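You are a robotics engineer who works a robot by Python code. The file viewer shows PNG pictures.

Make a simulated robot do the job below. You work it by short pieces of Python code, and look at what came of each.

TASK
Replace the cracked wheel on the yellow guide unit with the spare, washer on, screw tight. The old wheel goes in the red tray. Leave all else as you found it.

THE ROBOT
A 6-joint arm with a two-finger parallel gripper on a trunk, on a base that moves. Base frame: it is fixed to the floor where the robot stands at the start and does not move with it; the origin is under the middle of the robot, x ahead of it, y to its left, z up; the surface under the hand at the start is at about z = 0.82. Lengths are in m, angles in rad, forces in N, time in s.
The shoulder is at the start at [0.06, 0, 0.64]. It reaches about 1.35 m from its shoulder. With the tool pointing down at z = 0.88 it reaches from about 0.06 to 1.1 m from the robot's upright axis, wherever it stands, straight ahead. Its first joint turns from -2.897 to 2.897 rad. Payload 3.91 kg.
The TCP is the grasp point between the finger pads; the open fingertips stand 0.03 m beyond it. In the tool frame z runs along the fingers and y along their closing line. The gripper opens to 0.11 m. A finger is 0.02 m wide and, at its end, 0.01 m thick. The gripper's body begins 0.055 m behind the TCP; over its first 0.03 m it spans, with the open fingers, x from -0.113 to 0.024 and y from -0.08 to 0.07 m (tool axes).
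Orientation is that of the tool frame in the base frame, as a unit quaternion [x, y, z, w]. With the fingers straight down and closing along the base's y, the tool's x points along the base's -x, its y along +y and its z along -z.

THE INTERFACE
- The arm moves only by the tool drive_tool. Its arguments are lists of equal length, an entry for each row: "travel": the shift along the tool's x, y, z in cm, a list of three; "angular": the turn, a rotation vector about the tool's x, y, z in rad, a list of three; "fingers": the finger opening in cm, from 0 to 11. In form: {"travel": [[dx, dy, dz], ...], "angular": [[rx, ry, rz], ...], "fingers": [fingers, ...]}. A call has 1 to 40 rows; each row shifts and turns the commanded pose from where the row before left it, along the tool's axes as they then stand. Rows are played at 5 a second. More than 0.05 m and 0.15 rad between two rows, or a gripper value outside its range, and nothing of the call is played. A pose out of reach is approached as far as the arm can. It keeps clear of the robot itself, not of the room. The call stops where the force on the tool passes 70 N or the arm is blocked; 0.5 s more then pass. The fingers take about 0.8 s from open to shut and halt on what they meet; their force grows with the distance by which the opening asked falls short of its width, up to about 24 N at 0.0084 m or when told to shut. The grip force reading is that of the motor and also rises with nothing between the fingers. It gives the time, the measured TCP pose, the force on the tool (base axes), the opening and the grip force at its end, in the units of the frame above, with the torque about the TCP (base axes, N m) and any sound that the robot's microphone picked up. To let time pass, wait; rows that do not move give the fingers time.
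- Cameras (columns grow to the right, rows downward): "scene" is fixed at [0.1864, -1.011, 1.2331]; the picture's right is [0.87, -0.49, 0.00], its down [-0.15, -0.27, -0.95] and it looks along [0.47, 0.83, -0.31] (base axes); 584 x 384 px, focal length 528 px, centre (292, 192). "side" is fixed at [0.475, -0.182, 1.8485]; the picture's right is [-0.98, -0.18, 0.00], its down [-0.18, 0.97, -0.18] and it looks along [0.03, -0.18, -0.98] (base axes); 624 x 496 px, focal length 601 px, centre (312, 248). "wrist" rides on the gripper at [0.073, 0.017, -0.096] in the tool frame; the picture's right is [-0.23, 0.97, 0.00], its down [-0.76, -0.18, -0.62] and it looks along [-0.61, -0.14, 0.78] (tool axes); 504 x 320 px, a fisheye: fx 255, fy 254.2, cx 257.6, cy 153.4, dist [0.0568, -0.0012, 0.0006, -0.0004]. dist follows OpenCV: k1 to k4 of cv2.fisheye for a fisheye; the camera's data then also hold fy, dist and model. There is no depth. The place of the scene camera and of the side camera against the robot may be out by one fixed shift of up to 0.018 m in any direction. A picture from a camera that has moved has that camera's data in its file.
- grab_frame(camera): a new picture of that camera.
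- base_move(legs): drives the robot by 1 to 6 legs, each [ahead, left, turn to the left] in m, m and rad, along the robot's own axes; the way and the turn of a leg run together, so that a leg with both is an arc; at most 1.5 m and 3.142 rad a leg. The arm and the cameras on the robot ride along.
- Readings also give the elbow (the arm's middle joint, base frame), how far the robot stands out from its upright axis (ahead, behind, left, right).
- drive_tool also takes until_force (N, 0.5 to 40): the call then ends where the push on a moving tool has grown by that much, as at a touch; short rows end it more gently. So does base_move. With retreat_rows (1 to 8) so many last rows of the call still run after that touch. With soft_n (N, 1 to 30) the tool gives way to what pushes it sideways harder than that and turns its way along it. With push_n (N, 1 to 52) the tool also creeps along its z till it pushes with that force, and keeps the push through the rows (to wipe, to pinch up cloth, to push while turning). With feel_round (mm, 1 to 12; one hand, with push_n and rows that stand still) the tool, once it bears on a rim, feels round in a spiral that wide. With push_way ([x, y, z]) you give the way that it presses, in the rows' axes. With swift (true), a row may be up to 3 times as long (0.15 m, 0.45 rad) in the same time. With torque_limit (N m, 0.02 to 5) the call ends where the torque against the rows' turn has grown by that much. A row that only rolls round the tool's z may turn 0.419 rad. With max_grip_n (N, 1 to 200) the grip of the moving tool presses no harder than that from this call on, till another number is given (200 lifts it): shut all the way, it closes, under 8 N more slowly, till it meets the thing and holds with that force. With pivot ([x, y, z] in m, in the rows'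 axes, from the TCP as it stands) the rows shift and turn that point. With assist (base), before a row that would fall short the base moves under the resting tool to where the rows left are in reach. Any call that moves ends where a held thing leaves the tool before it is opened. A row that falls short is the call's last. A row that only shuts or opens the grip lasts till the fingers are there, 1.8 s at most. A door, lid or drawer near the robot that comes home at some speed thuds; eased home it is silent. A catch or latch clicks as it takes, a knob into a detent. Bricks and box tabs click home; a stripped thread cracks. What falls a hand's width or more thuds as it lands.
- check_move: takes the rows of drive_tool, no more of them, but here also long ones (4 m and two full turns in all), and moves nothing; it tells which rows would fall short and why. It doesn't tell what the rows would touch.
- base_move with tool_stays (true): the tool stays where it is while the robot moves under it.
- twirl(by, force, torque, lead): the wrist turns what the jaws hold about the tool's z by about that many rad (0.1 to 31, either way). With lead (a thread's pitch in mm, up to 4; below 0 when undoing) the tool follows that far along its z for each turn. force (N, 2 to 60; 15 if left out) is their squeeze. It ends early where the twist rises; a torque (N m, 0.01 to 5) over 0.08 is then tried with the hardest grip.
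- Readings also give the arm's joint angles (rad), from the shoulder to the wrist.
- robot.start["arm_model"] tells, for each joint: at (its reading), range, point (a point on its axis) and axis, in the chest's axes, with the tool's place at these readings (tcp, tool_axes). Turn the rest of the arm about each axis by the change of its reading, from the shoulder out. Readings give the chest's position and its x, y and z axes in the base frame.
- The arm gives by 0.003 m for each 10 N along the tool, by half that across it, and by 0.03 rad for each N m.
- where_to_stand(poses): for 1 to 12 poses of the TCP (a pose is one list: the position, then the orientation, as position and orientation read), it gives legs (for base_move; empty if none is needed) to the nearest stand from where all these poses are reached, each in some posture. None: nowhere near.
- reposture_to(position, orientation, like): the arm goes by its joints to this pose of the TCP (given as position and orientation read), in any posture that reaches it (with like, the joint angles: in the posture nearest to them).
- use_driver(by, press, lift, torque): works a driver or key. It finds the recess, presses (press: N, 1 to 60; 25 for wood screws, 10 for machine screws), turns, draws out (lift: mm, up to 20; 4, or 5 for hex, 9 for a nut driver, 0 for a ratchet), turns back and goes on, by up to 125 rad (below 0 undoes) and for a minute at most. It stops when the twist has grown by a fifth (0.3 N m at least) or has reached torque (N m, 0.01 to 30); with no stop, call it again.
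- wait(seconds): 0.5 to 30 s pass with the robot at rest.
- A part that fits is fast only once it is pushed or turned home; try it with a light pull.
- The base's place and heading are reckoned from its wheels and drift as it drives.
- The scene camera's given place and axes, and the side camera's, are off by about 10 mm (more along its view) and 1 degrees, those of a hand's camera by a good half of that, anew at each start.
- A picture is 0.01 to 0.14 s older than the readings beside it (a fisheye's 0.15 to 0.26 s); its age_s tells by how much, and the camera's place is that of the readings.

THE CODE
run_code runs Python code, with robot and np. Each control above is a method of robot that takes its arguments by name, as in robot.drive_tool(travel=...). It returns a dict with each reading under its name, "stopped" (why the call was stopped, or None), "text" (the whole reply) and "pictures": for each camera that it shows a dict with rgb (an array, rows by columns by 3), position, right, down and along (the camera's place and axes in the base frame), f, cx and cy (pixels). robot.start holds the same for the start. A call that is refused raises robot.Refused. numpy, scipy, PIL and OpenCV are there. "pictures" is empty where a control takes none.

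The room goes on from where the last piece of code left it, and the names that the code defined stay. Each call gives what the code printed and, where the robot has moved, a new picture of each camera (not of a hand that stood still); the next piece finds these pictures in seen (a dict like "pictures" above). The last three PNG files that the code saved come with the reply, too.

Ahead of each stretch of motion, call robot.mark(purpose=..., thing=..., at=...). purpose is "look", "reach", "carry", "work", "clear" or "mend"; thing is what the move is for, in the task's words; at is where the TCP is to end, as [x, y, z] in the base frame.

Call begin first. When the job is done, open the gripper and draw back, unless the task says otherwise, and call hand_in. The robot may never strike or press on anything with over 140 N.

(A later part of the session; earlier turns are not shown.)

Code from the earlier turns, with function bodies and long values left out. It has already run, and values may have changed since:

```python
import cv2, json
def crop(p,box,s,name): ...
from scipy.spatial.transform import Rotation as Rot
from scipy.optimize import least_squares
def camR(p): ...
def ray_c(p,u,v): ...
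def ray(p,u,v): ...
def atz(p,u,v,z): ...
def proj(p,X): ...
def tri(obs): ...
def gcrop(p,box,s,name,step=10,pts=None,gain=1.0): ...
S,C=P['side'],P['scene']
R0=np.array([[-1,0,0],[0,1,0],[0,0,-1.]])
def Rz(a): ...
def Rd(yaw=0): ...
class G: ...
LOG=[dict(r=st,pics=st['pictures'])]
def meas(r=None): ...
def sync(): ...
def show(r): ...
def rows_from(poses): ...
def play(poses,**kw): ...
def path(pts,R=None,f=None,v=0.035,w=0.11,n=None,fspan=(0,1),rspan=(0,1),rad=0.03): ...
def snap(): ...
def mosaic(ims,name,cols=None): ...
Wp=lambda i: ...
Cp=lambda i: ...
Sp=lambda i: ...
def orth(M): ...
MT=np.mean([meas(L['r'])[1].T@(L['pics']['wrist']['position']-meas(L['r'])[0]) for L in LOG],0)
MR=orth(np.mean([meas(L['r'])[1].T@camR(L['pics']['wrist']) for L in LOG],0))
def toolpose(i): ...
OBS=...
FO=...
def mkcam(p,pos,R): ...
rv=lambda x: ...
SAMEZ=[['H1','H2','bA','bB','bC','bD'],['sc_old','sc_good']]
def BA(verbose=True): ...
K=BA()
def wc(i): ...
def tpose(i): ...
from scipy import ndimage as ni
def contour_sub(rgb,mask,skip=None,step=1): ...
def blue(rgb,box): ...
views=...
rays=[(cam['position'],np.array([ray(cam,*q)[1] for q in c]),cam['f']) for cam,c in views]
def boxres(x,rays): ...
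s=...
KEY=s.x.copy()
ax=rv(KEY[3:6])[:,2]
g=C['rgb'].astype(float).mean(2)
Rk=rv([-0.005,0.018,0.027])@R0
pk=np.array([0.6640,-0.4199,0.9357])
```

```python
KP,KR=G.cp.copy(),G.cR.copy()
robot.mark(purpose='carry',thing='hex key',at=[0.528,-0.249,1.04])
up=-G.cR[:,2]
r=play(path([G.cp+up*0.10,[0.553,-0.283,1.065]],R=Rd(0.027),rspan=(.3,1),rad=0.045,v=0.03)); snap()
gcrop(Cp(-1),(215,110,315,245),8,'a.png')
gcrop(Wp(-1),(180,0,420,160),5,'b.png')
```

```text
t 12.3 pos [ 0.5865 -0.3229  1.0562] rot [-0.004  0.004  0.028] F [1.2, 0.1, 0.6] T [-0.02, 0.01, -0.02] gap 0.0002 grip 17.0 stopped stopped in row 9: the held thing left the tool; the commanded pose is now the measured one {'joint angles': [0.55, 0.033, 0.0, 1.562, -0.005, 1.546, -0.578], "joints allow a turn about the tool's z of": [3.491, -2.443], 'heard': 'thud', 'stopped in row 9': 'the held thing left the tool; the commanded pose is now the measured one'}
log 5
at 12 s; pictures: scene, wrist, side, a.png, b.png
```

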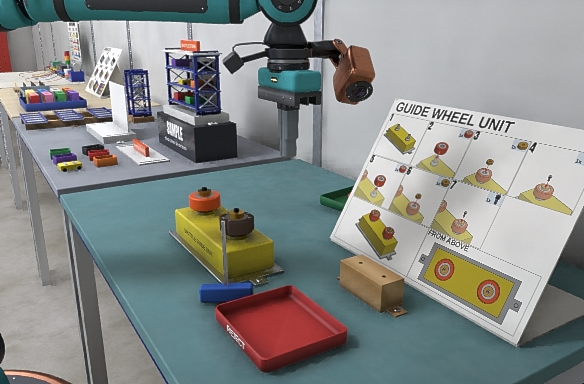

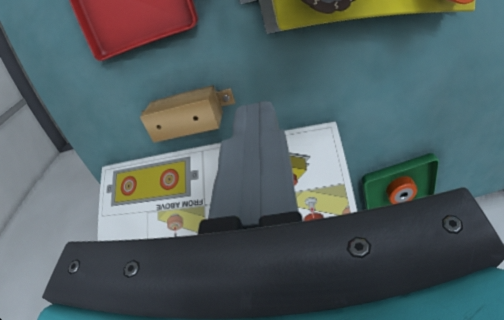

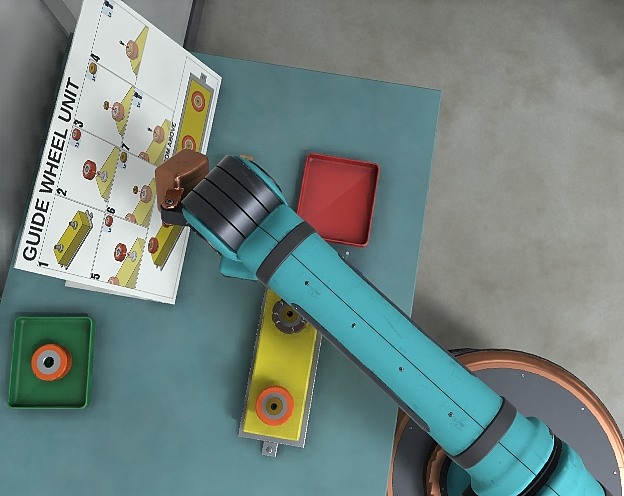

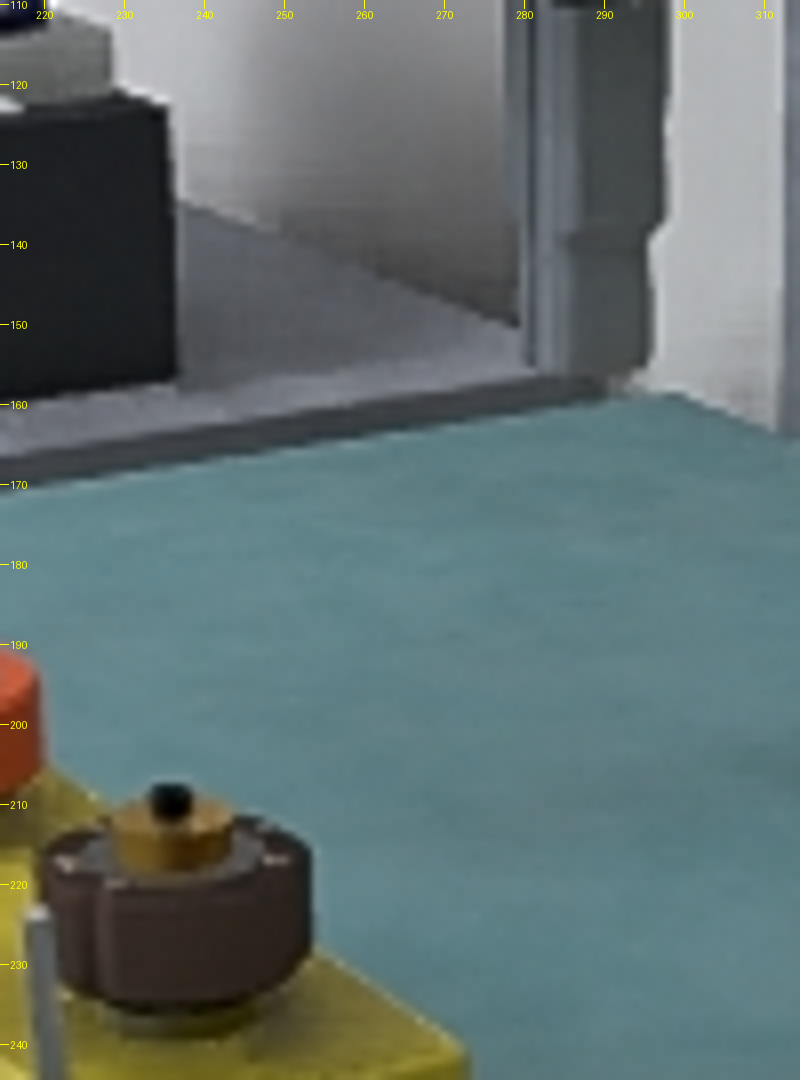

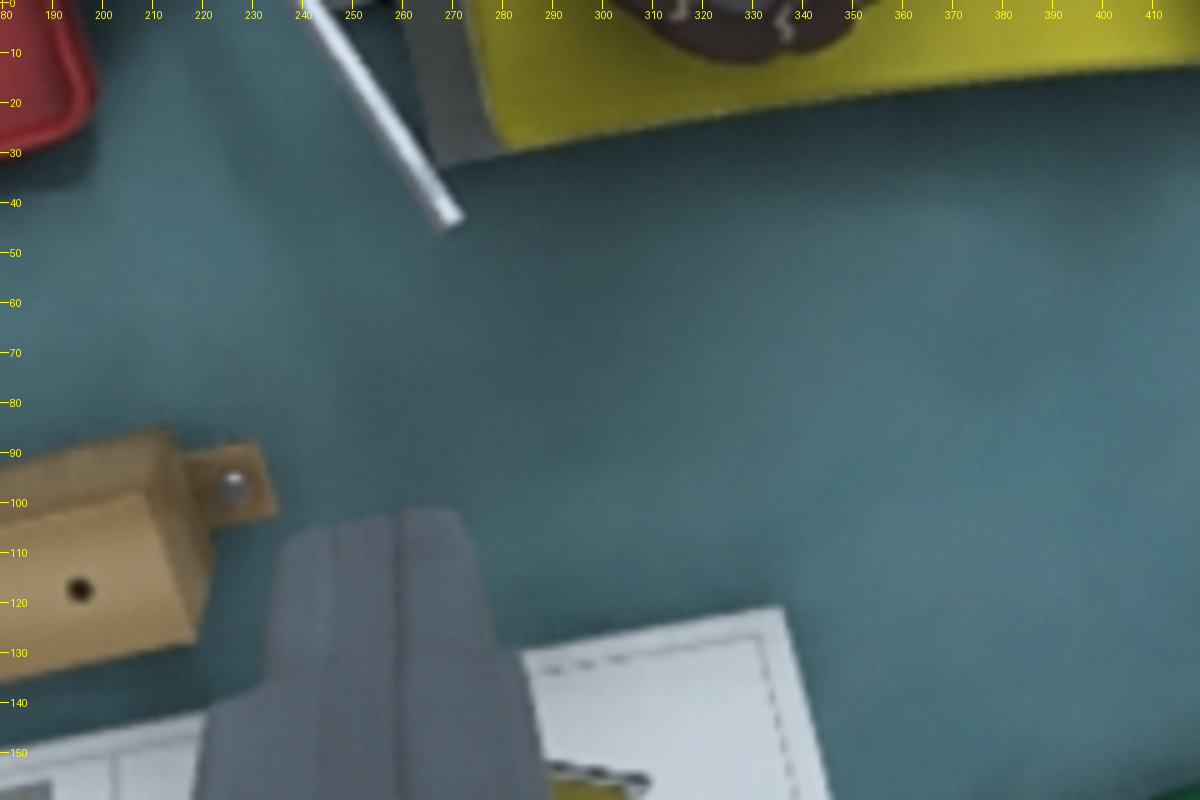

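```python
import time
time.sleep(1.0)
snap()
gcrop(Cp(-1),(175,200,305,330),8,'a.png')
gcrop(Sp(-1),(290,200,420,330),7,'b.png')
print(r['text'])
```

```text
log 6
time_s: 12.3
position: [0.5865, -0.3229, 1.0562]
orientation: [-0.014, 1.0, -0.002, -0.002]
force: [1.2, 0.1, 0.6]
torque: [-0.02, 0.01, -0.02]
finger_gap: 0.0002
grip_force: 17.0
joint angles: [0.55, 0.033, 0.0, 1.562, -0.005, 1.546, -0.578]
elbow: [0.1191, -0.0318, 1.2309]
joints allow a turn about the tool's z of: [3.491, -2.443]
robot x, y, heading: [-0.0015, 0.0004, 0.003]
stands out: [0.705, 0.305, 0.305, 0.414]
chest position: [0.0621, -0.0016, 0.6393]
chest axes: [[1.0, -0.0001, -0.0029], [0.0001, 1.0, 0.0012], [0.0029, -0.0012, 1.0]]
heard: thud
stopped in row 9: the held thing left the tool; the commanded pose is now the measured one
at 13 s; pictures: a.png, b.png
```

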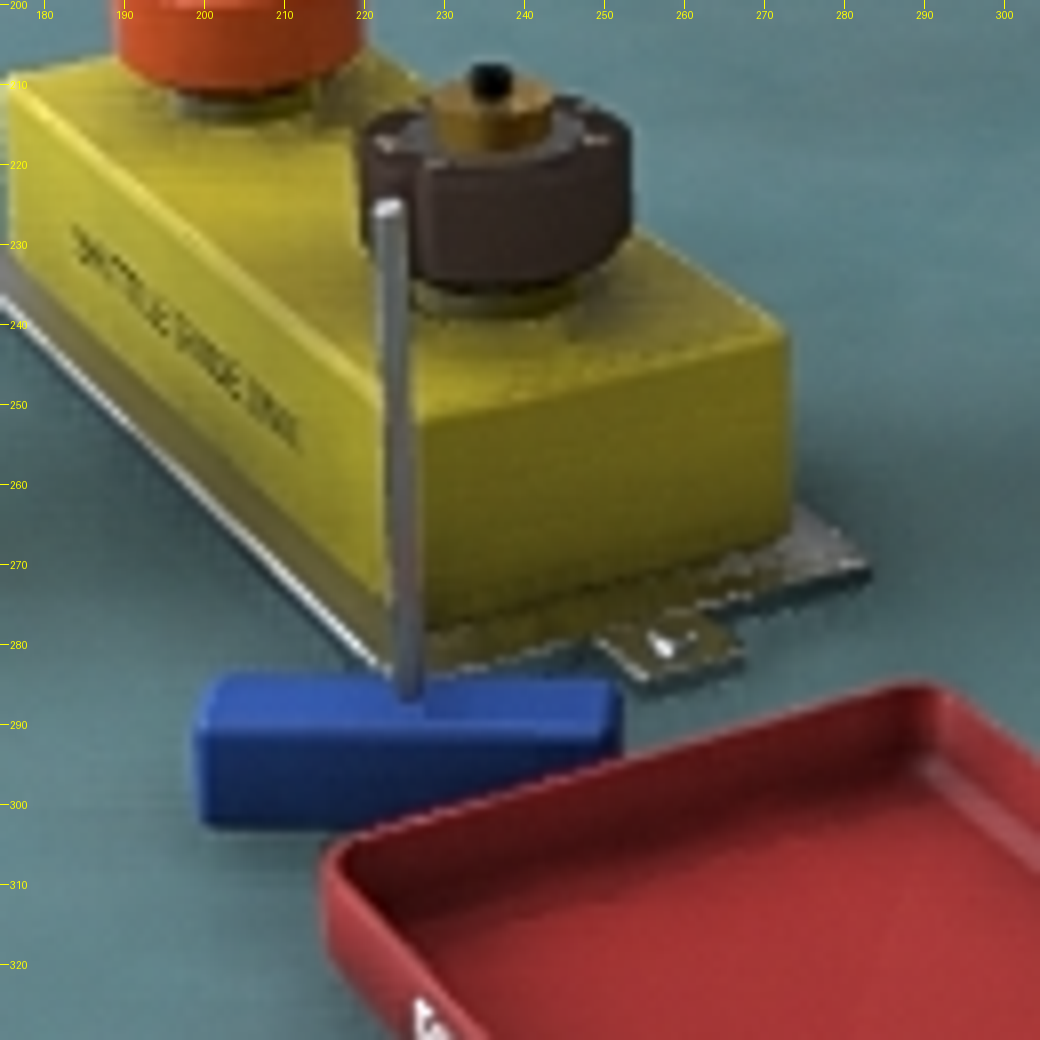

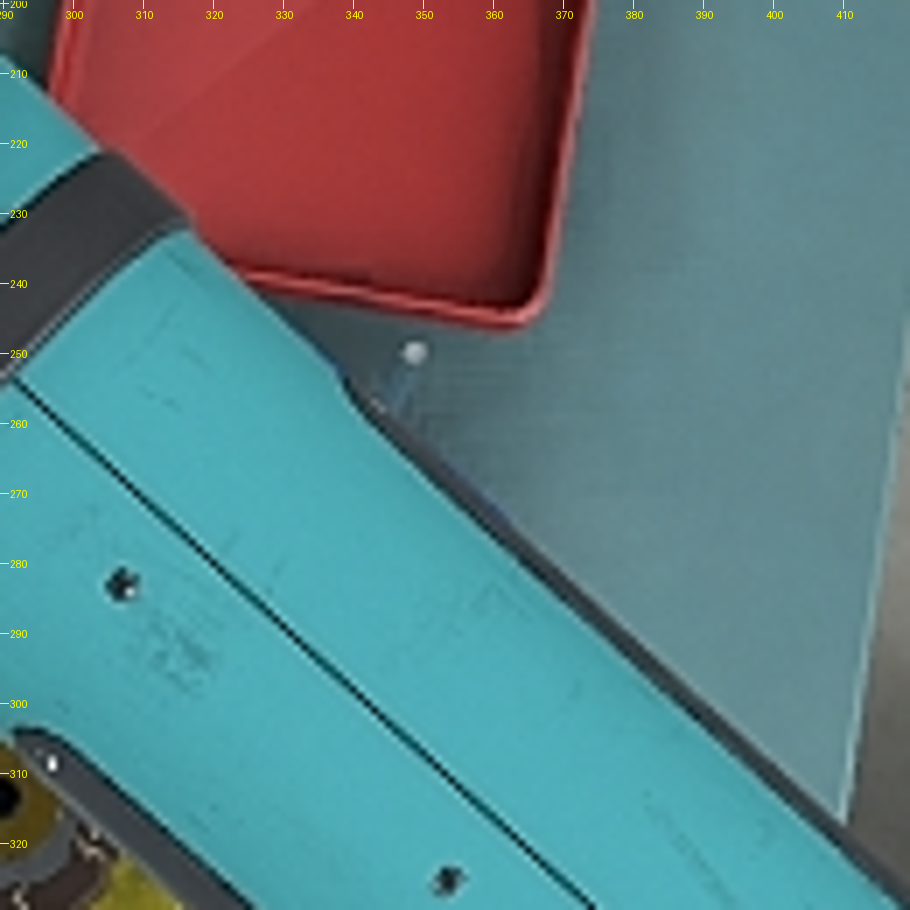

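```python
tip,e=tri([(K['S'],348.6,249.8),(K['C'],223.0,225.3)]);print('tip',tip,e)
Cn=Cp(-1)
c=contour_sub(Cn['rgb'],blue(Cn['rgb'],(190,275,260,310)),lambda u,v:(u>218 and v>292) or (222<u<230 and v<290))
ry=[(K['C']['position'],np.array([ray(K['C'],*q)[1] for q in c]),K['C']['f'])]
s=least_squares(lambda x:np.r_[boxres(np.r_[x[:3],0,0,x[3],KEY[6:]],ry)[0],(x[:2]-tip[:2])/0.0005],[tip[0],tip[1],0.833,-0.37],x_scale=[.001]*3+[.02]);print(s.x,np.std(s.fun));KU=s.x
def aty(p,u,v,y):
    o,d=ray(p,u,v);return o+d*(y-o[1])/d[1]
p3,R3=tpose(3)
for uv in [(290.5,93),(302,83),(313,98),(300,107.5)]: print('cam housing',R3.T@(aty(K['C'],*uv,-0.394)-p3))
for uv in [(415,135),(428,135),(447,110),(401,110)]: print('orange',R3.T@(aty(K['C'],*uv,-0.43)-p3))
for uv in [(309,153),(381,163),(368,247),(296,234)]: print('tray',atz(K['S'],*uv,0.842))
print('tray rim',tri([(K['S'],366.5,246),(K['C'],215,306)]))
for uv in [(440,90),(409,320)]: print('edge',atz(K['S'],*uv,0.8206))
print('box',tri([(K['S'],322.5,290.5),(K['C'],226,252)]),tri([(K['S'],269,281.5),(K['C'],273,240.5)]))
def Rt(yaw,th): return Rz(yaw)@rv([0,-th,0])@R0
def chk(poses):
    r=robot.check_move(**rows_from([(np.array(p),R,5) for p,R in poses])); print(r['text'])
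y1=KU[3]+np.pi/2; R1=Rt(y1,np.radians(66)); g1=np.array([tip[0],tip[1],0.906]); p1=g1-R1[:,2]*0.024
chk([(p1-R1[:,2]*0.04+[0,0,.1],R1),(p1,R1),(p1+[0,0,.15],R1),([0.675,-0.08,1.0],Rt(np.pi/2,np.radians(-28))),([0.675,-0.08,0.853],Rt(np.pi/2,np.radians(-28))),([0.675,-0.16,0.853],Rt(np.pi/2,np.radians(35))),([0.662,-0.40,1.0],Rt(np.pi/2,np.radians(-50))),([0.662,-0.40,0.95],Rt(np.pi/2,np.radians(-50)))])
```

```text
tip [ 0.4578 -0.36    0.9464] [0.0006613213014826707, 0.0006613213014827767]
[ 0.4587 -0.3602  0.8366 -0.5384] 0.9373403981666766
cam housing [ 0.099   0.0169 -0.1174]
cam housing [ 0.0809  0.017  -0.1298]
cam housing [ 0.0629  0.0169 -0.1082]
cam housing [ 0.084   0.0168 -0.0966]
orange [-0.0984 -0.0195 -0.0453]
orange [-0.1253 -0.0195 -0.0425]
orange [-0.1614 -0.0194 -0.0783]
orange [-0.0675 -0.0193 -0.0859]
tray [ 0.5539 -0.5361  0.842 ]
tray [ 0.4267 -0.5425  0.842 ]
tray [ 0.4227 -0.3908  0.842 ]
tray [ 0.5477 -0.3893  0.842 ]
tray rim (array([ 0.4267, -0.3927,  0.8409]), [0.0012473182179228346, 0.0012473182179226015])
edge [ 0.3436 -0.7084  0.8206]
edge [ 0.3307 -0.2841  0.8206]
box (array([ 0.4853, -0.2993,  0.8748]), [0.0007027163228037367, 0.0007027163228037513]) (array([ 0.5728, -0.2965,  0.8752]), [0.00027038348056915437, 0.00027038348056935386])
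every row is in reach
at 13 s; pictures: scene, wrist, side
```

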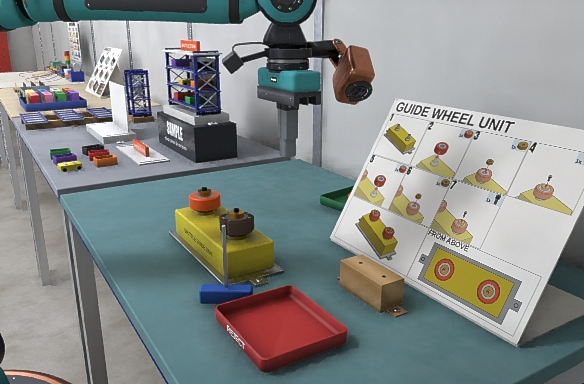

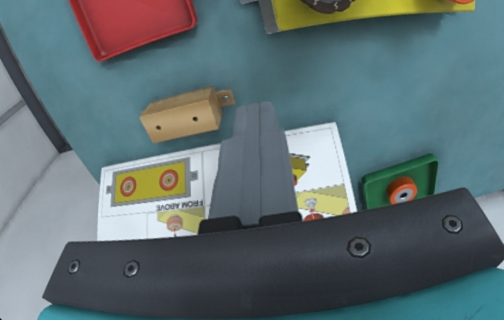

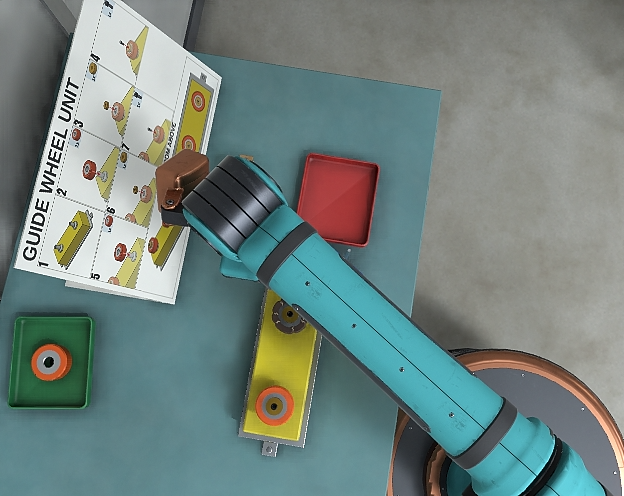

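```python
time.sleep(2); snap()
Cn=Cp(-1)
c=contour_sub(Cn['rgb'],blue(Cn['rgb'],(190,275,260,310)),lambda u,v:(u>216 and v>291) or (222<u<230 and v<290))
ry=[(K['C']['position'],np.array([ray(K['C'],*q)[1] for q in c]),K['C']['f'])]
s=least_squares(lambda x:np.r_[boxres(np.r_[x[:3],0,0,x[3],KEY[6:]],ry)[0],(x[2]-0.8326)/0.0005],[tip[0],tip[1],0.833,-0.37],x_scale=[.001]*3+[.02],loss='soft_l1',f_scale=.3);print(s.x,np.std(s.fun));KU=s.x
gcrop(Cn,(185,215,275,315),9,'a.png',pts=np.r_[c,proj(K['C'],[KU[:3]+[0,0,t] for t in np.linspace(0.012,.112,11)])])
mosaic([gcrop(Sp(i),(330,235,370,280),10,None) for i in (5,6,7)]+[gcrop(Cp(i),(205,215,245,260),10,None) for i in (5,6,7)],'b.png',3)
print(proj(K['S'],KU[:3]+[0,0,.112]))
```

```text
log 7
[ 0.4619 -0.3534  0.8326 -0.5452] 0.8279086947902672
[344.7467 253.4453]
at 13 s; pictures: a.png, b.png
```

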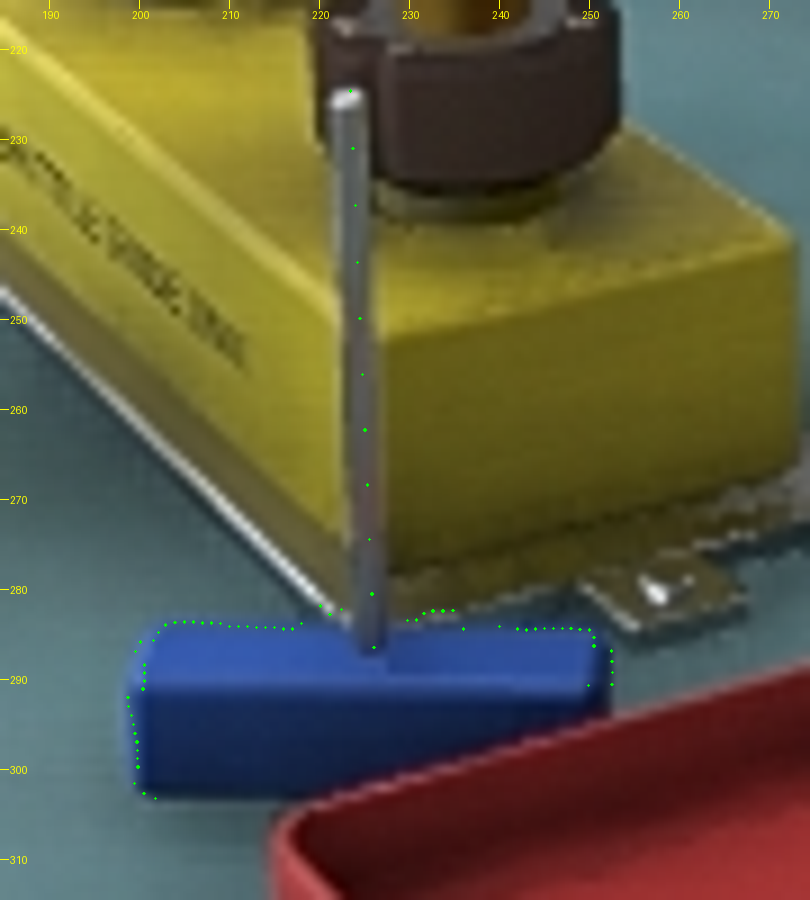

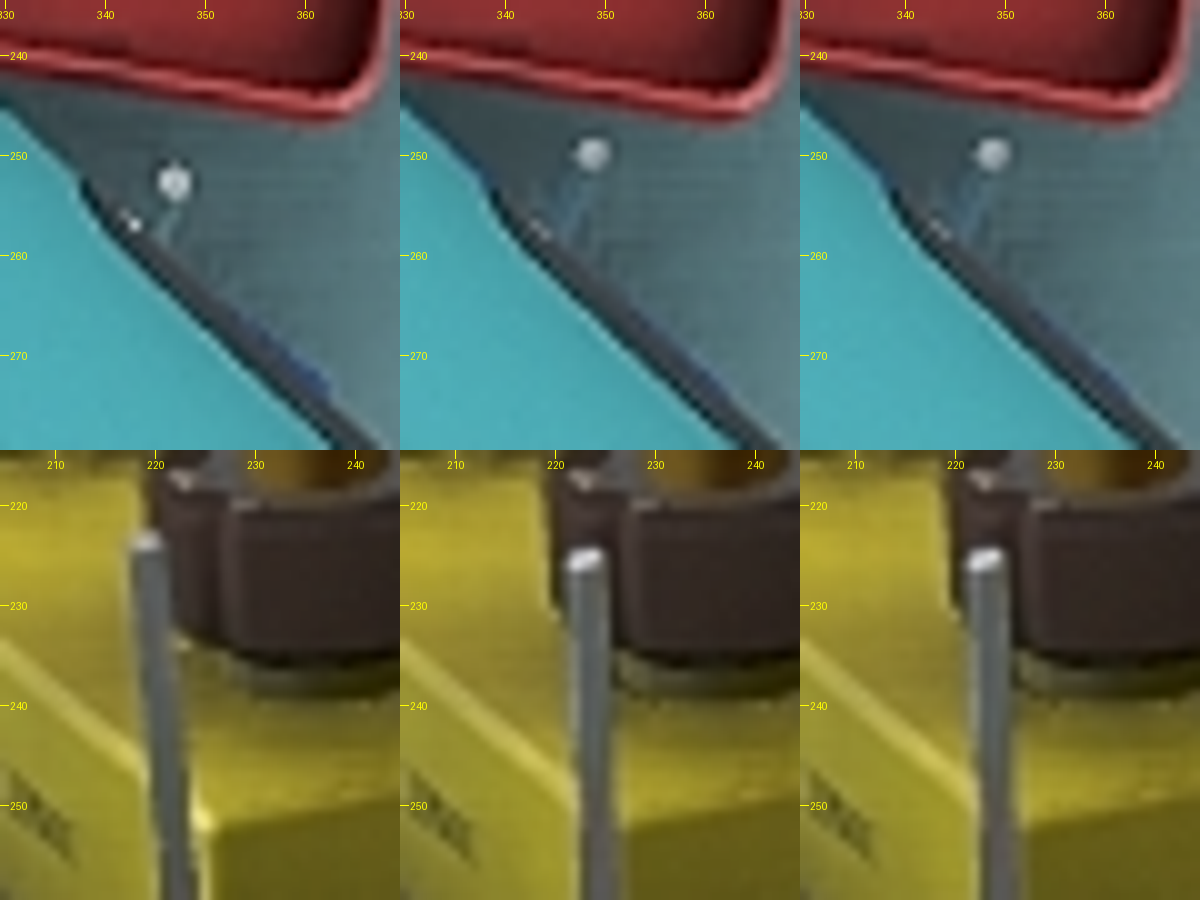

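```python
y1=KU[3]+np.pi/2; R1=Rt(y1,np.radians(66)); g1=np.array([0.459,-0.358,0.906]); p1=g1-R1[:,2]*0.024
robot.mark(purpose='mend',thing='hex key',at=p1.tolist())
G.f=0
pre=p1-R1[:,2]*0.045+[0,0,.008]
r=play(path([pre+[0.01,-0.01,0.08],pre],R=R1,f=4,fspan=(0,.5),rspan=(0,.9),rad=0.06,w=0.115)); snap()
gcrop(Wp(-1),(130,0,390,240),4,'a.png')
gcrop(Cp(-1),(140,150,300,320),6,'b.png')
```

```text
t 16.5 pos [ 0.4253 -0.4102  0.9428] rot [ 0.5922 -1.0435  0.9026] F [0.9, 1.0, 0.7] T [0.01, 0.0, -0.03] gap 0.0398 grip 0.1 stopped None {'joint angles': [1.133, 0.119, 0.0, 1.902, 0.915, 1.855, -2.244], "joints allow a turn about the tool's z of": [4.887, -0.349]}
log 8
at 16 s; pictures: scene, wrist, side, a.png, b.png
```

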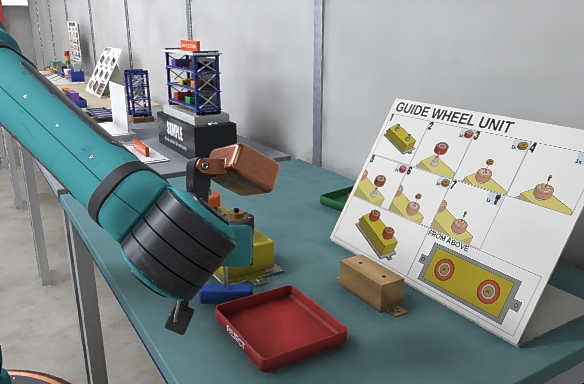

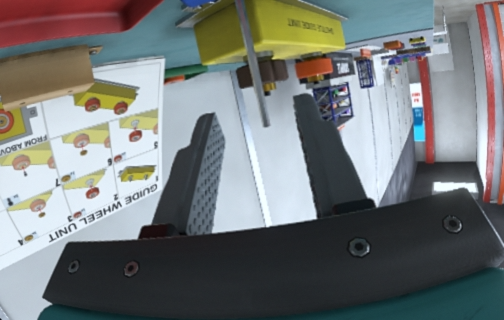

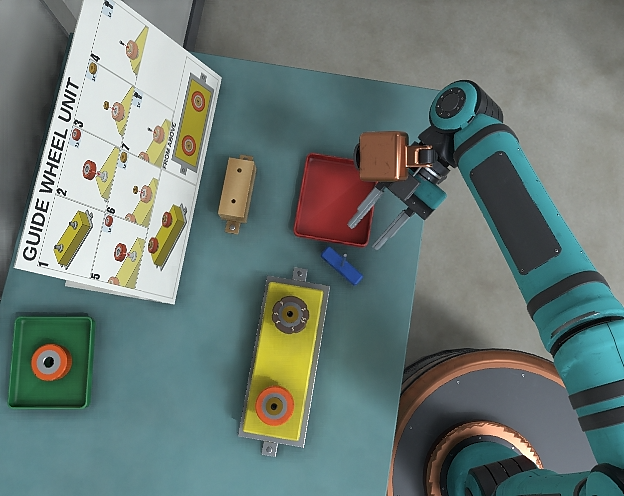

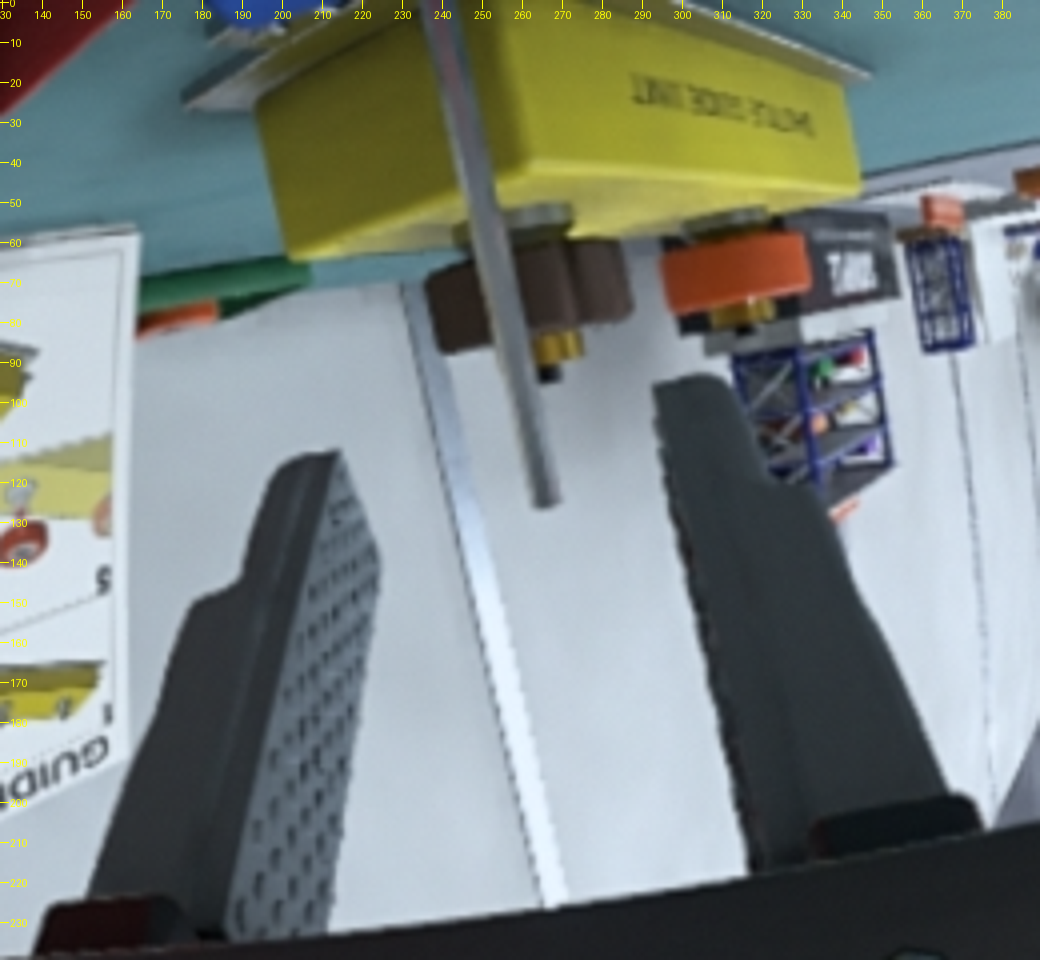

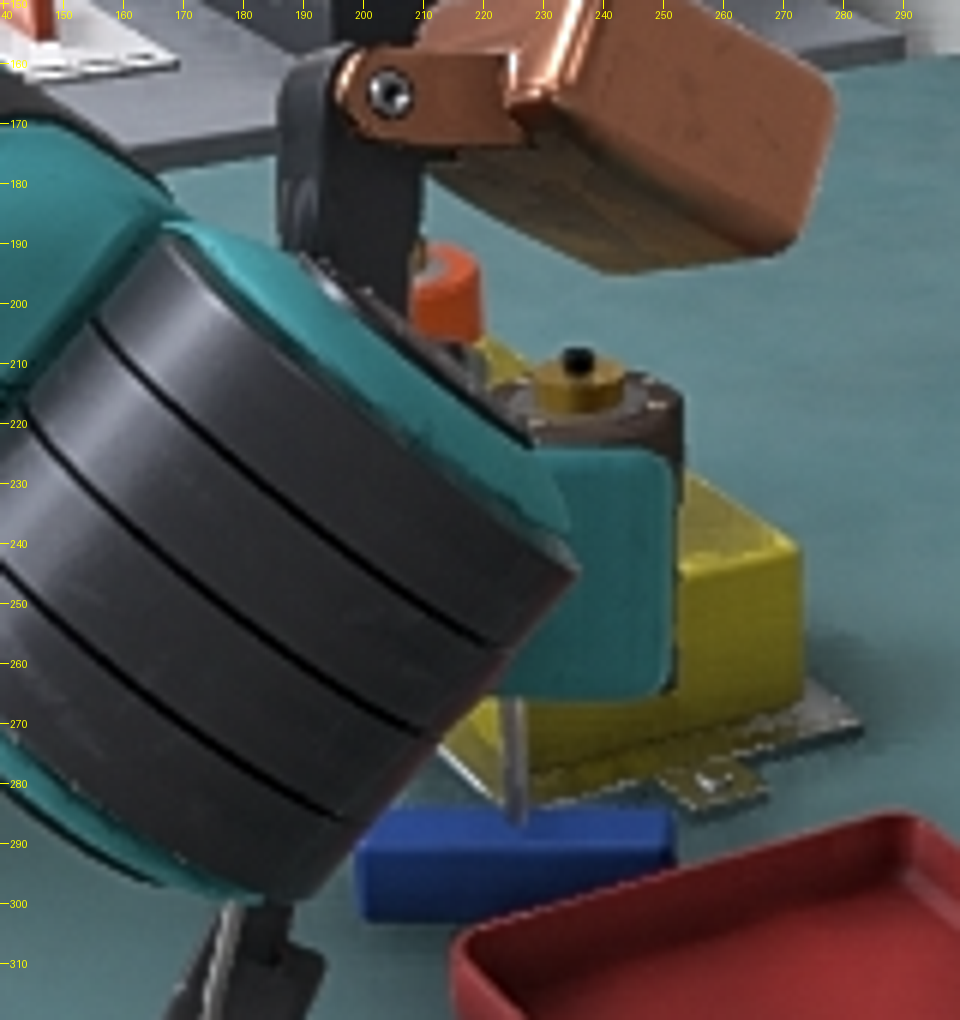

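```python
def fingerpts(i,g=None):
    p,R=tpose(i);a,g0,tz,th=K['fg'];g=LOG[i]['r']['finger_gap'] if g is None else g
    return np.array([p+R@np.array([sx*a,sy*(g/2+g0),tz]) for sy in(-1,1) for sx in(1,-1)])
gcrop(Sp(8),(310,200,410,295),10,'a.png',pts=proj(K['S'],fingerpts(8)))
gcrop(Wp(8),(225,40,340,135),9,'b.png',pts=proj(wc(8),[K['X']['sc_old'],K['X']['sc_good'],tip]))
mosaic([gcrop(Wp(6),(105,80,245,205),6,None),gcrop(Wp(4),(90,25,320,230),4,None)],'c.png')
```

```text
at 16 s; pictures: a.png, b.png, c.png
```

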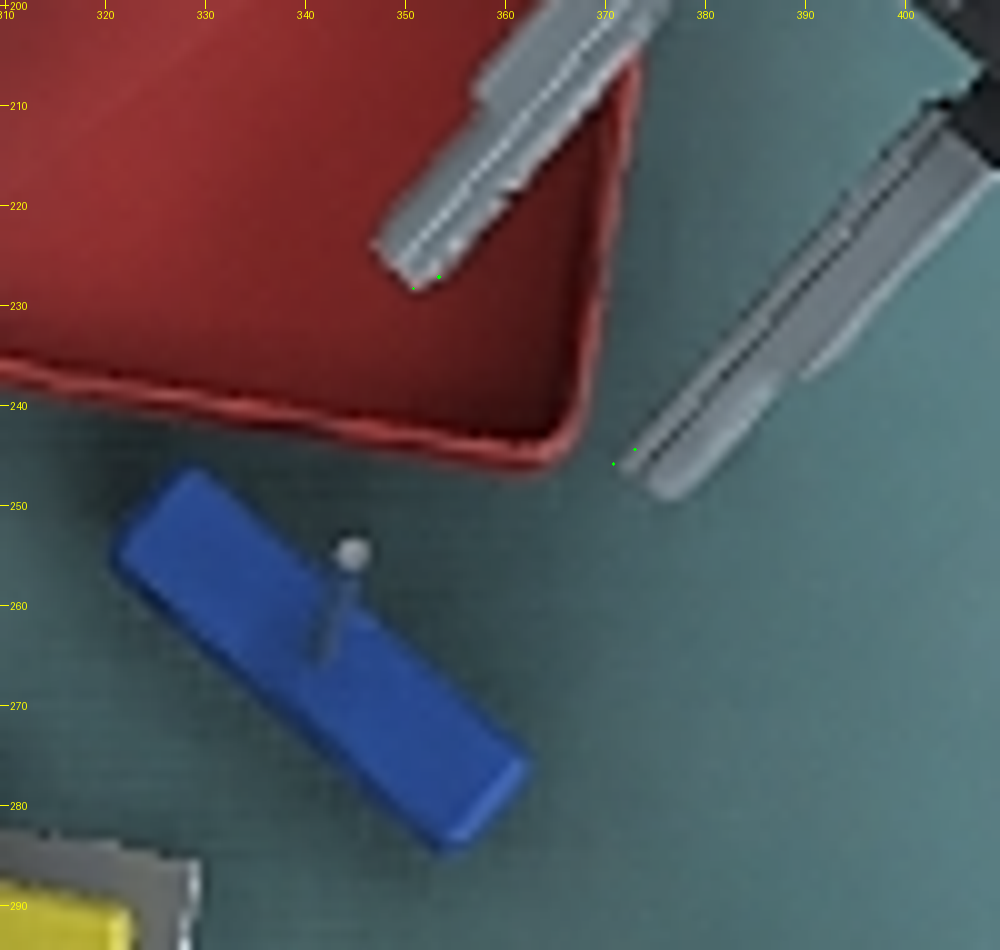

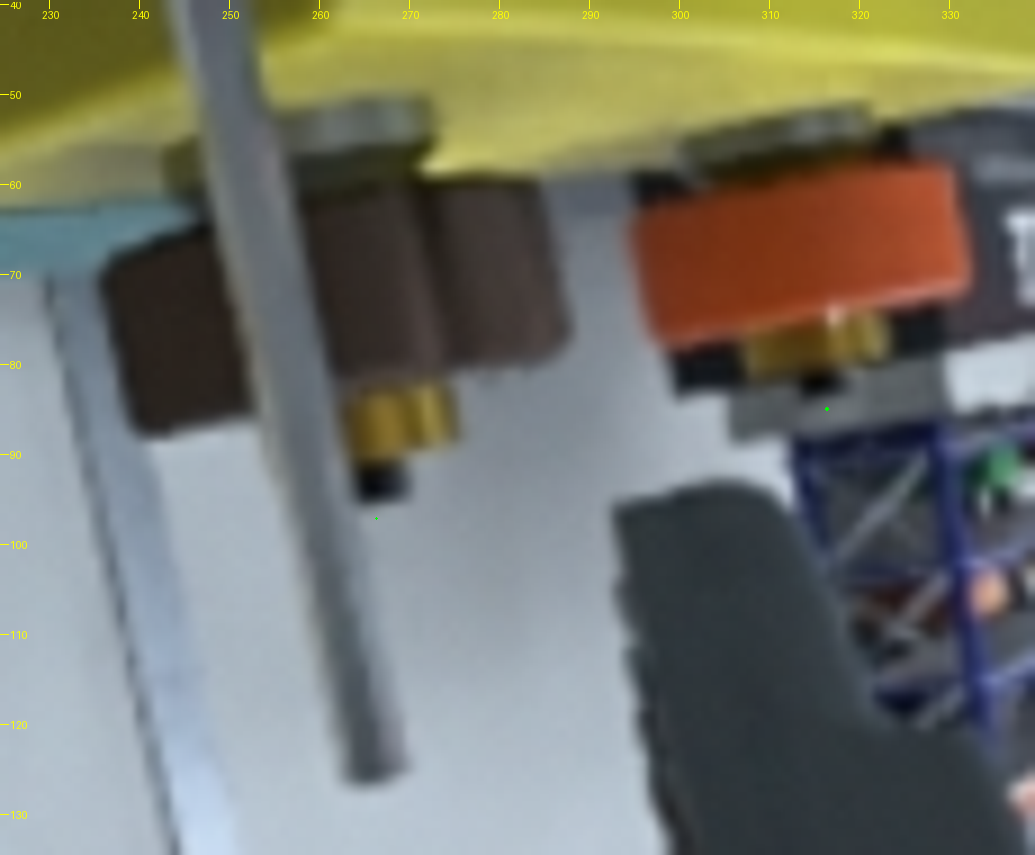

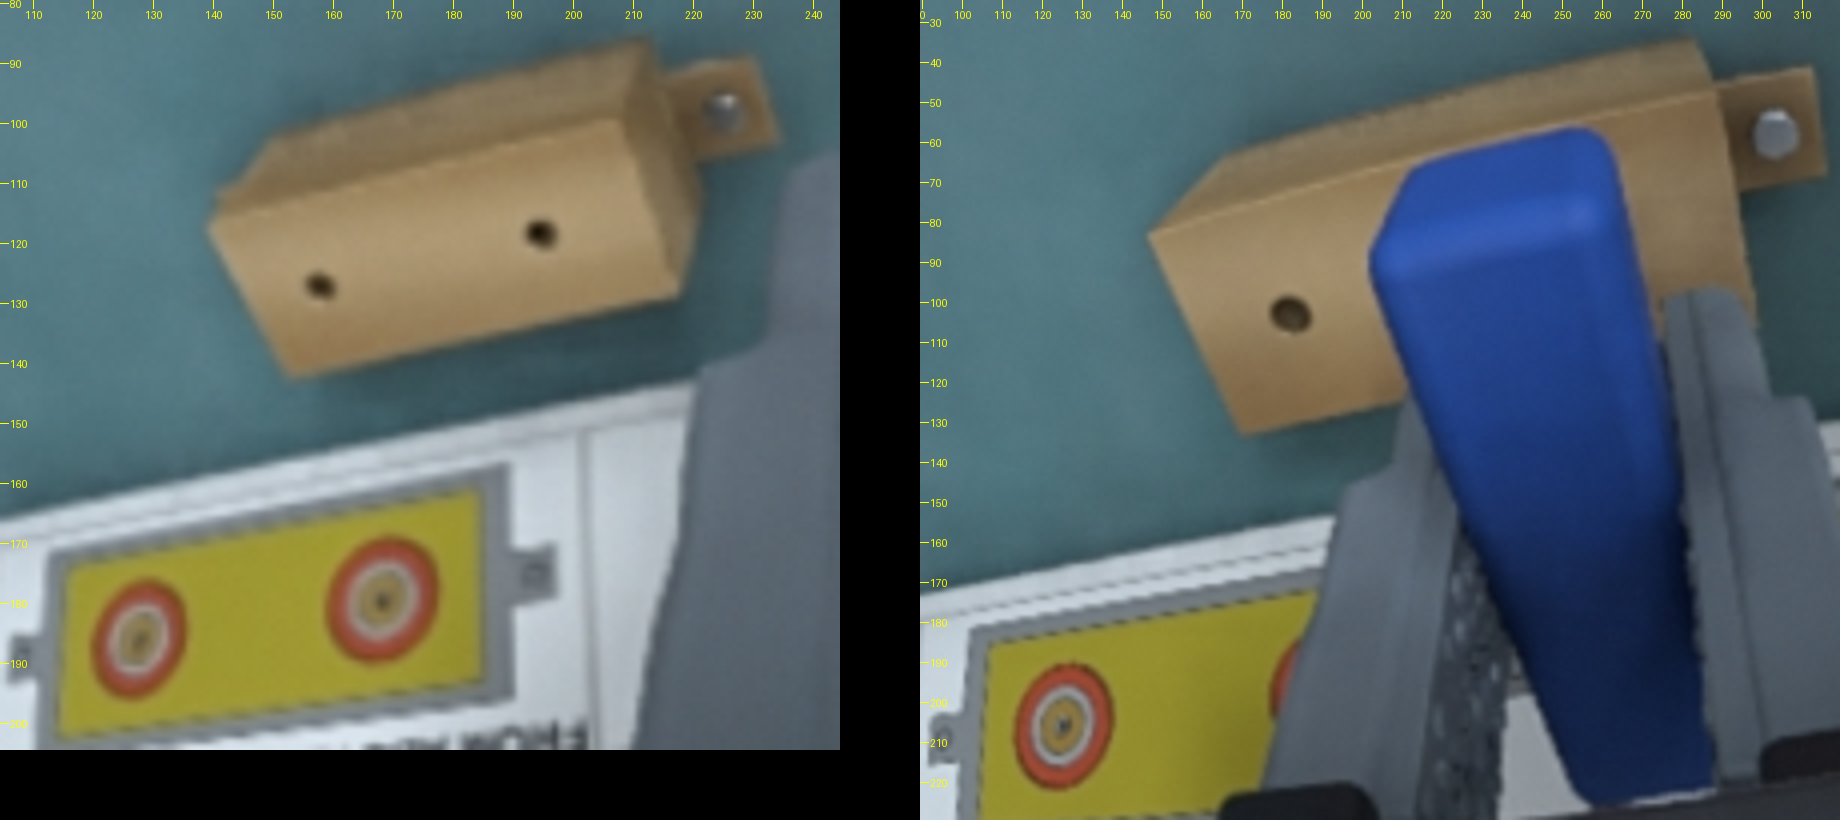

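```python
def BA(verbose=True):
    names=list(OBS); fr=sorted({o[0] for v in OBS.values() for o in v if not isinstance(o[0],str)}|{f[1] for f in FO})
    tp={i:toolpose(i) for i in fr}; RC,RS=orth(camR(C)),orth(camR(S))
    def unpack(x):
        K={}
        K['mt']=MT+x[0:3];K['mr']=MR@rv(x[3:6])
        K['C']=mkcam(C,C['position']+x[6:9],RC@rv(x[9:12]));K['S']=mkcam(S,S['position']+x[12:15],RS@rv(x[15:18]))
        K['fg']=x[18:22]+[0.01,0,0.03,0.01];K['T']={}
        D=x[22:22+6*len(fr)].reshape(-1,6);RR=rv(D[:,3:])
        for k,i in enumerate(fr):
            p=tp[i][0]+D[k,:3];R=tp[i][1]@RR[k];K['T'][i]=(p,R)
            K[i]=mkcam(Wp(i),p+R@K['mt'],R@K['mr'])
        K['XX']=x[22+6*len(fr):].reshape(-1,3);K['X']=dict(zip(names,K['XX'])); return K
    sig=np.r_[[.005]*3,[.01]*3,[.015]*3,[.02]*3,[.015]*3,[.02]*3,.001,.002,.0007,.002,([.0005]*3+[.002]*3)*len(fr)]
    by={}
    for k,n in enumerate(names):
        for c,u,v,s in OBS[n]: by.setdefault(c,[]).append((k,u,v,s))
    by={c:np.array(v) for c,v in by.items()}
    def res(x,lab=False):
        K=unpack(x);r=[x[:len(sig)]/sig];l=[]
        for c,A in by.items():
            e=np.atleast_2d(proj(K[c],K['XX'][A[:,0].astype(int)]))-A[:,1:3]; r.append((e/A[:,3:]).ravel())
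            if lab: l+=[(names[int(k)],c,q) for k,q in zip(A[:,0],e)]
        a,g0,tz,th=K['fg']
        for c,i,n,u,v in FO:
            p,R=K['T'][i];g=LOG[i].get('gap',LOG[i]['r']['finger_gap'])
            X=p+R@np.array([a if n[-1]=='+' else -a,(1 if n[0]=='R' else -1)*(g/2+g0+(th if 'o' in n else 0)),tz])
            e=proj(K[i] if c=='W' else K[c],X)-[u,v]; r.append(e/(.8 if c=='W' else .5)); l.append((n,(c,i),e))
        for grp in SAMEZ:
            z=np.array([K['X'][n][2] for n in grp]); r.append((z-z.mean())/.0002)
        return l if lab else np.concatenate(r)
    c0=lambda c:{'S':S,'C':C}[c] if isinstance(c,str) else Wp(c)
    x0=np.r_[np.zeros(len(sig)),np.concatenate([tri([(c0(c),u,v) for c,u,v,s in OBS[n]])[0] for n in names])]
    s=least_squares(res,x0,x_scale=0.001,max_nfev=4)
    s=least_squares(res,s.x,x_scale=0.001,loss='soft_l1',f_scale=2,max_nfev=8)
    K=unpack(s.x);sd=np.sqrt(np.diag(np.linalg.inv(s.jac.T@s.jac)))
    if verbose:
        print('cost',s.cost,len(s.fun)-len(s.x));print('mount',s.x[:6],sd[:6]);print('C',s.x[6:12],'S',s.x[12:18],'fg',K['fg'])
        for k,n in enumerate(names): print(n,K['X'][n],sd[len(sig)+3*k:len(sig)+3*k+3])
        print([(n,c,e.round(1)) for n,c,e in res(s.x,True) if np.abs(e).max()>0.9])
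    return K
def add(i,s=.5,**kw):
    for n,uv in kw.items(): OBS.setdefault(n,[]).append((i,uv[0],uv[1],s))
add(6,H2=(157.9,127.1),H1=(194.6,118.5),bA=(138.7,117.3),bB=(152.6,142.7),bC=(207.8,98.9),bD=(218,128.7),bC0=(212.6,85.2),btab=(225.3,98.2),pw1=(127.8,186),pw2=(168.2,179.5),pt2=(193.6,175))
add(4,H2=(182.1,103),bA=(146,83),bB=(169.6,133.5),bC=(288.5,46.5),bC0=(283,33.6),btab=(303.5,58),pw1=(125.5,205.9),pt1=(95.3,209.2))
add(8,sc_old=(267,95.1),sc_good=(316,83.4),ktip=(266.3,125.6),bcorner=(164,56.5))
add('S',ktip=(344.7,254.7))
FO+=[('S',8,'L-',351,228.6),('S',8,'R-',371.2,246.2),('W',8,'L+',214.3,111.6),('W',8,'L-',224.4,139.5),('W',8,'R+',292.3,95.7)]
K=BA()
for i in K['T']: print(i,K['T'][i][0]-toolpose(i)[0],Rot.from_matrix(K['T'][i][1]@toolpose(i)[1].T).as_rotvec())
print(tri([(K['S'],341.6,265.3),(K['C'],225.7,286.5)]))
```

```text
cost 32.63526601426166 212
mount [-0.004  -0.0019  0.0077 -0.0042  0.0057 -0.0012] [0.0005 0.0003 0.0008 0.0027 0.0021 0.0016]
C [ 0.0044 -0.0119 -0.0117  0.0068  0.0096  0.    ] S [ 0.0058 -0.0058  0.0001  0.002  -0.0018 -0.0112] fg [0.0094 0.0007 0.0303 0.0098]
H2 [ 0.6643 -0.4753  0.8644] [0.0005 0.0005 0.0009]
H1 [ 0.6628 -0.4202  0.8644] [0.0006 0.0006 0.0009]
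bA [ 0.6435 -0.4957  0.8643] [0.0006 0.0006 0.001 ]
bB [ 0.687  -0.4946  0.8644] [0.0006 0.0006 0.001 ]
bC [ 0.6401 -0.396   0.8643] [0.0005 0.0005 0.0009]
bD [ 0.6843 -0.3949  0.8644] [0.0006 0.0005 0.001 ]
bC0 [ 0.6406 -0.3962  0.8202] [0.0006 0.0005 0.0013]
btab [ 0.6619 -0.3832  0.8244] [0.0006 0.0005 0.0012]
pw1 [ 0.7625 -0.584   0.8638] [0.0009 0.0008 0.0012]
pw2 [ 0.7599 -0.5021  0.8641] [0.0008 0.0007 0.0012]
pt1 [ 0.7634 -0.6292  0.8641] [0.0009 0.0009 0.0013]
pt2 [ 0.7581 -0.4569  0.8642] [0.0008 0.0006 0.0012]
spare [ 0.9035 -0.1001  0.8467] [0.0014 0.0009 0.0017]
sc_old [ 0.5278 -0.2485  0.925 ] [0.0005 0.0007 0.0007]
sc_good [ 0.524  -0.1093  0.925 ] [0.0006 0.0009 0.0007]
bcorner [ 0.7293 -0.2329  0.8237] [0.0011 0.0009 0.0013]
utab [ 0.5303 -0.3266  0.8255] [0.0008 0.0008 0.0015]
ktip [ 0.4616 -0.3516  0.9417] [0.0007 0.0009 0.0007]
[('bcorner', 'S', array([-0.9,  0. ])), ('bcorner', 'C', array([-0.5,  1.1]))]
0 [ 0.0001  0.0001 -0.0001] [ 0.0006 -0.0007  0.0006]
1 [-0.0002 -0.0001 -0.0004] [-0.0009  0.0003  0.0008]
2 [-0.0001  0.001   0.0006] [0.0018 0.0009 0.0002]
3 [ 0.0002 -0.0002 -0.0002] [-0.0001 -0.0001  0.    ]
4 [ 0.     -0.0003 -0.    ] [-0.0003  0.0001 -0.0014]
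6 [-0.0002 -0.0001 -0.0002] [ 0.0003  0.0009 -0.0005]
8 [ 0.0002 -0.0001  0.0003] [ 0.0009 -0.0015 -0.0011]
(array([ 0.4621, -0.3511,  0.8424]), [0.00045181353218726764, 0.00045181353218733876])
at 16 s; pictures: none, as the robot has not moved
```

```python
print(G.cp-K['T'][8][0],Rot.from_matrix(G.cR@K['T'][8][1].T).as_rotvec())
G.cp,G.cR=K['T'][8]
g1=np.array([0.4618,-0.3514,0.897]); p1=g1-R1[:,2]*0.0235
r=play(path(p1,R=R1,f=2.5,v=0.015))
r=play([(G.cp,G.cR,0)]*3)
r=play(path(p1+[0,0,.06],v=0.012)); snap()
gcrop(Wp(-1),(130,0,390,240),4,'a.png')
gcrop(Sp(-1),(310,200,410,295),10,'b.png')
```

```text
[ 0.0002 -0.0007 -0.0009] [-0.0054 -0.0015  0.0005]
t 18.2 pos [ 0.4494 -0.371   0.906 ] rot [ 0.5877 -1.039   0.9113] F [-0.7, 0.5, 0.2] T [-0.03, 0.02, -0.01] gap 0.0248 grip 0.0 stopped None {'joint angles': [1.068, 0.099, 0.0, 1.991, 0.932, 1.759, -2.274], "joints allow a turn about the tool's z of": [5.061, -0.524]}
t 19.2 pos [ 0.4502 -0.3704  0.9048] rot [ 0.5855 -1.0367  0.9091] F [-0.3, -0.3, 0.8] T [-0.01, 0.0, 0.02] gap 0.0044 grip 24.0 stopped None {'mean force': [0.01, 0.02, 0.09], 'joint angles': [1.066, 0.101, 0.0, 1.991, 0.932, 1.759, -2.274], "joints allow a turn about the tool's z of": [5.061, -0.524]}
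t 21.2 pos [ 0.4493 -0.3714  0.9647] rot [ 0.5829 -1.0381  0.9062] F [-0.2, -0.7, -0.8] T [-0.02, 0.05, -0.02] gap 0.0044 grip 23.9 stopped None {'joint angles': [1.066, 0.063, 0.0, 1.92, 0.953, 1.824, -2.182], "joints allow a turn about the tool's z of": [4.887, -0.524]}
log 9
at 21 s; pictures: scene, wrist, side, a.png, b.png
```

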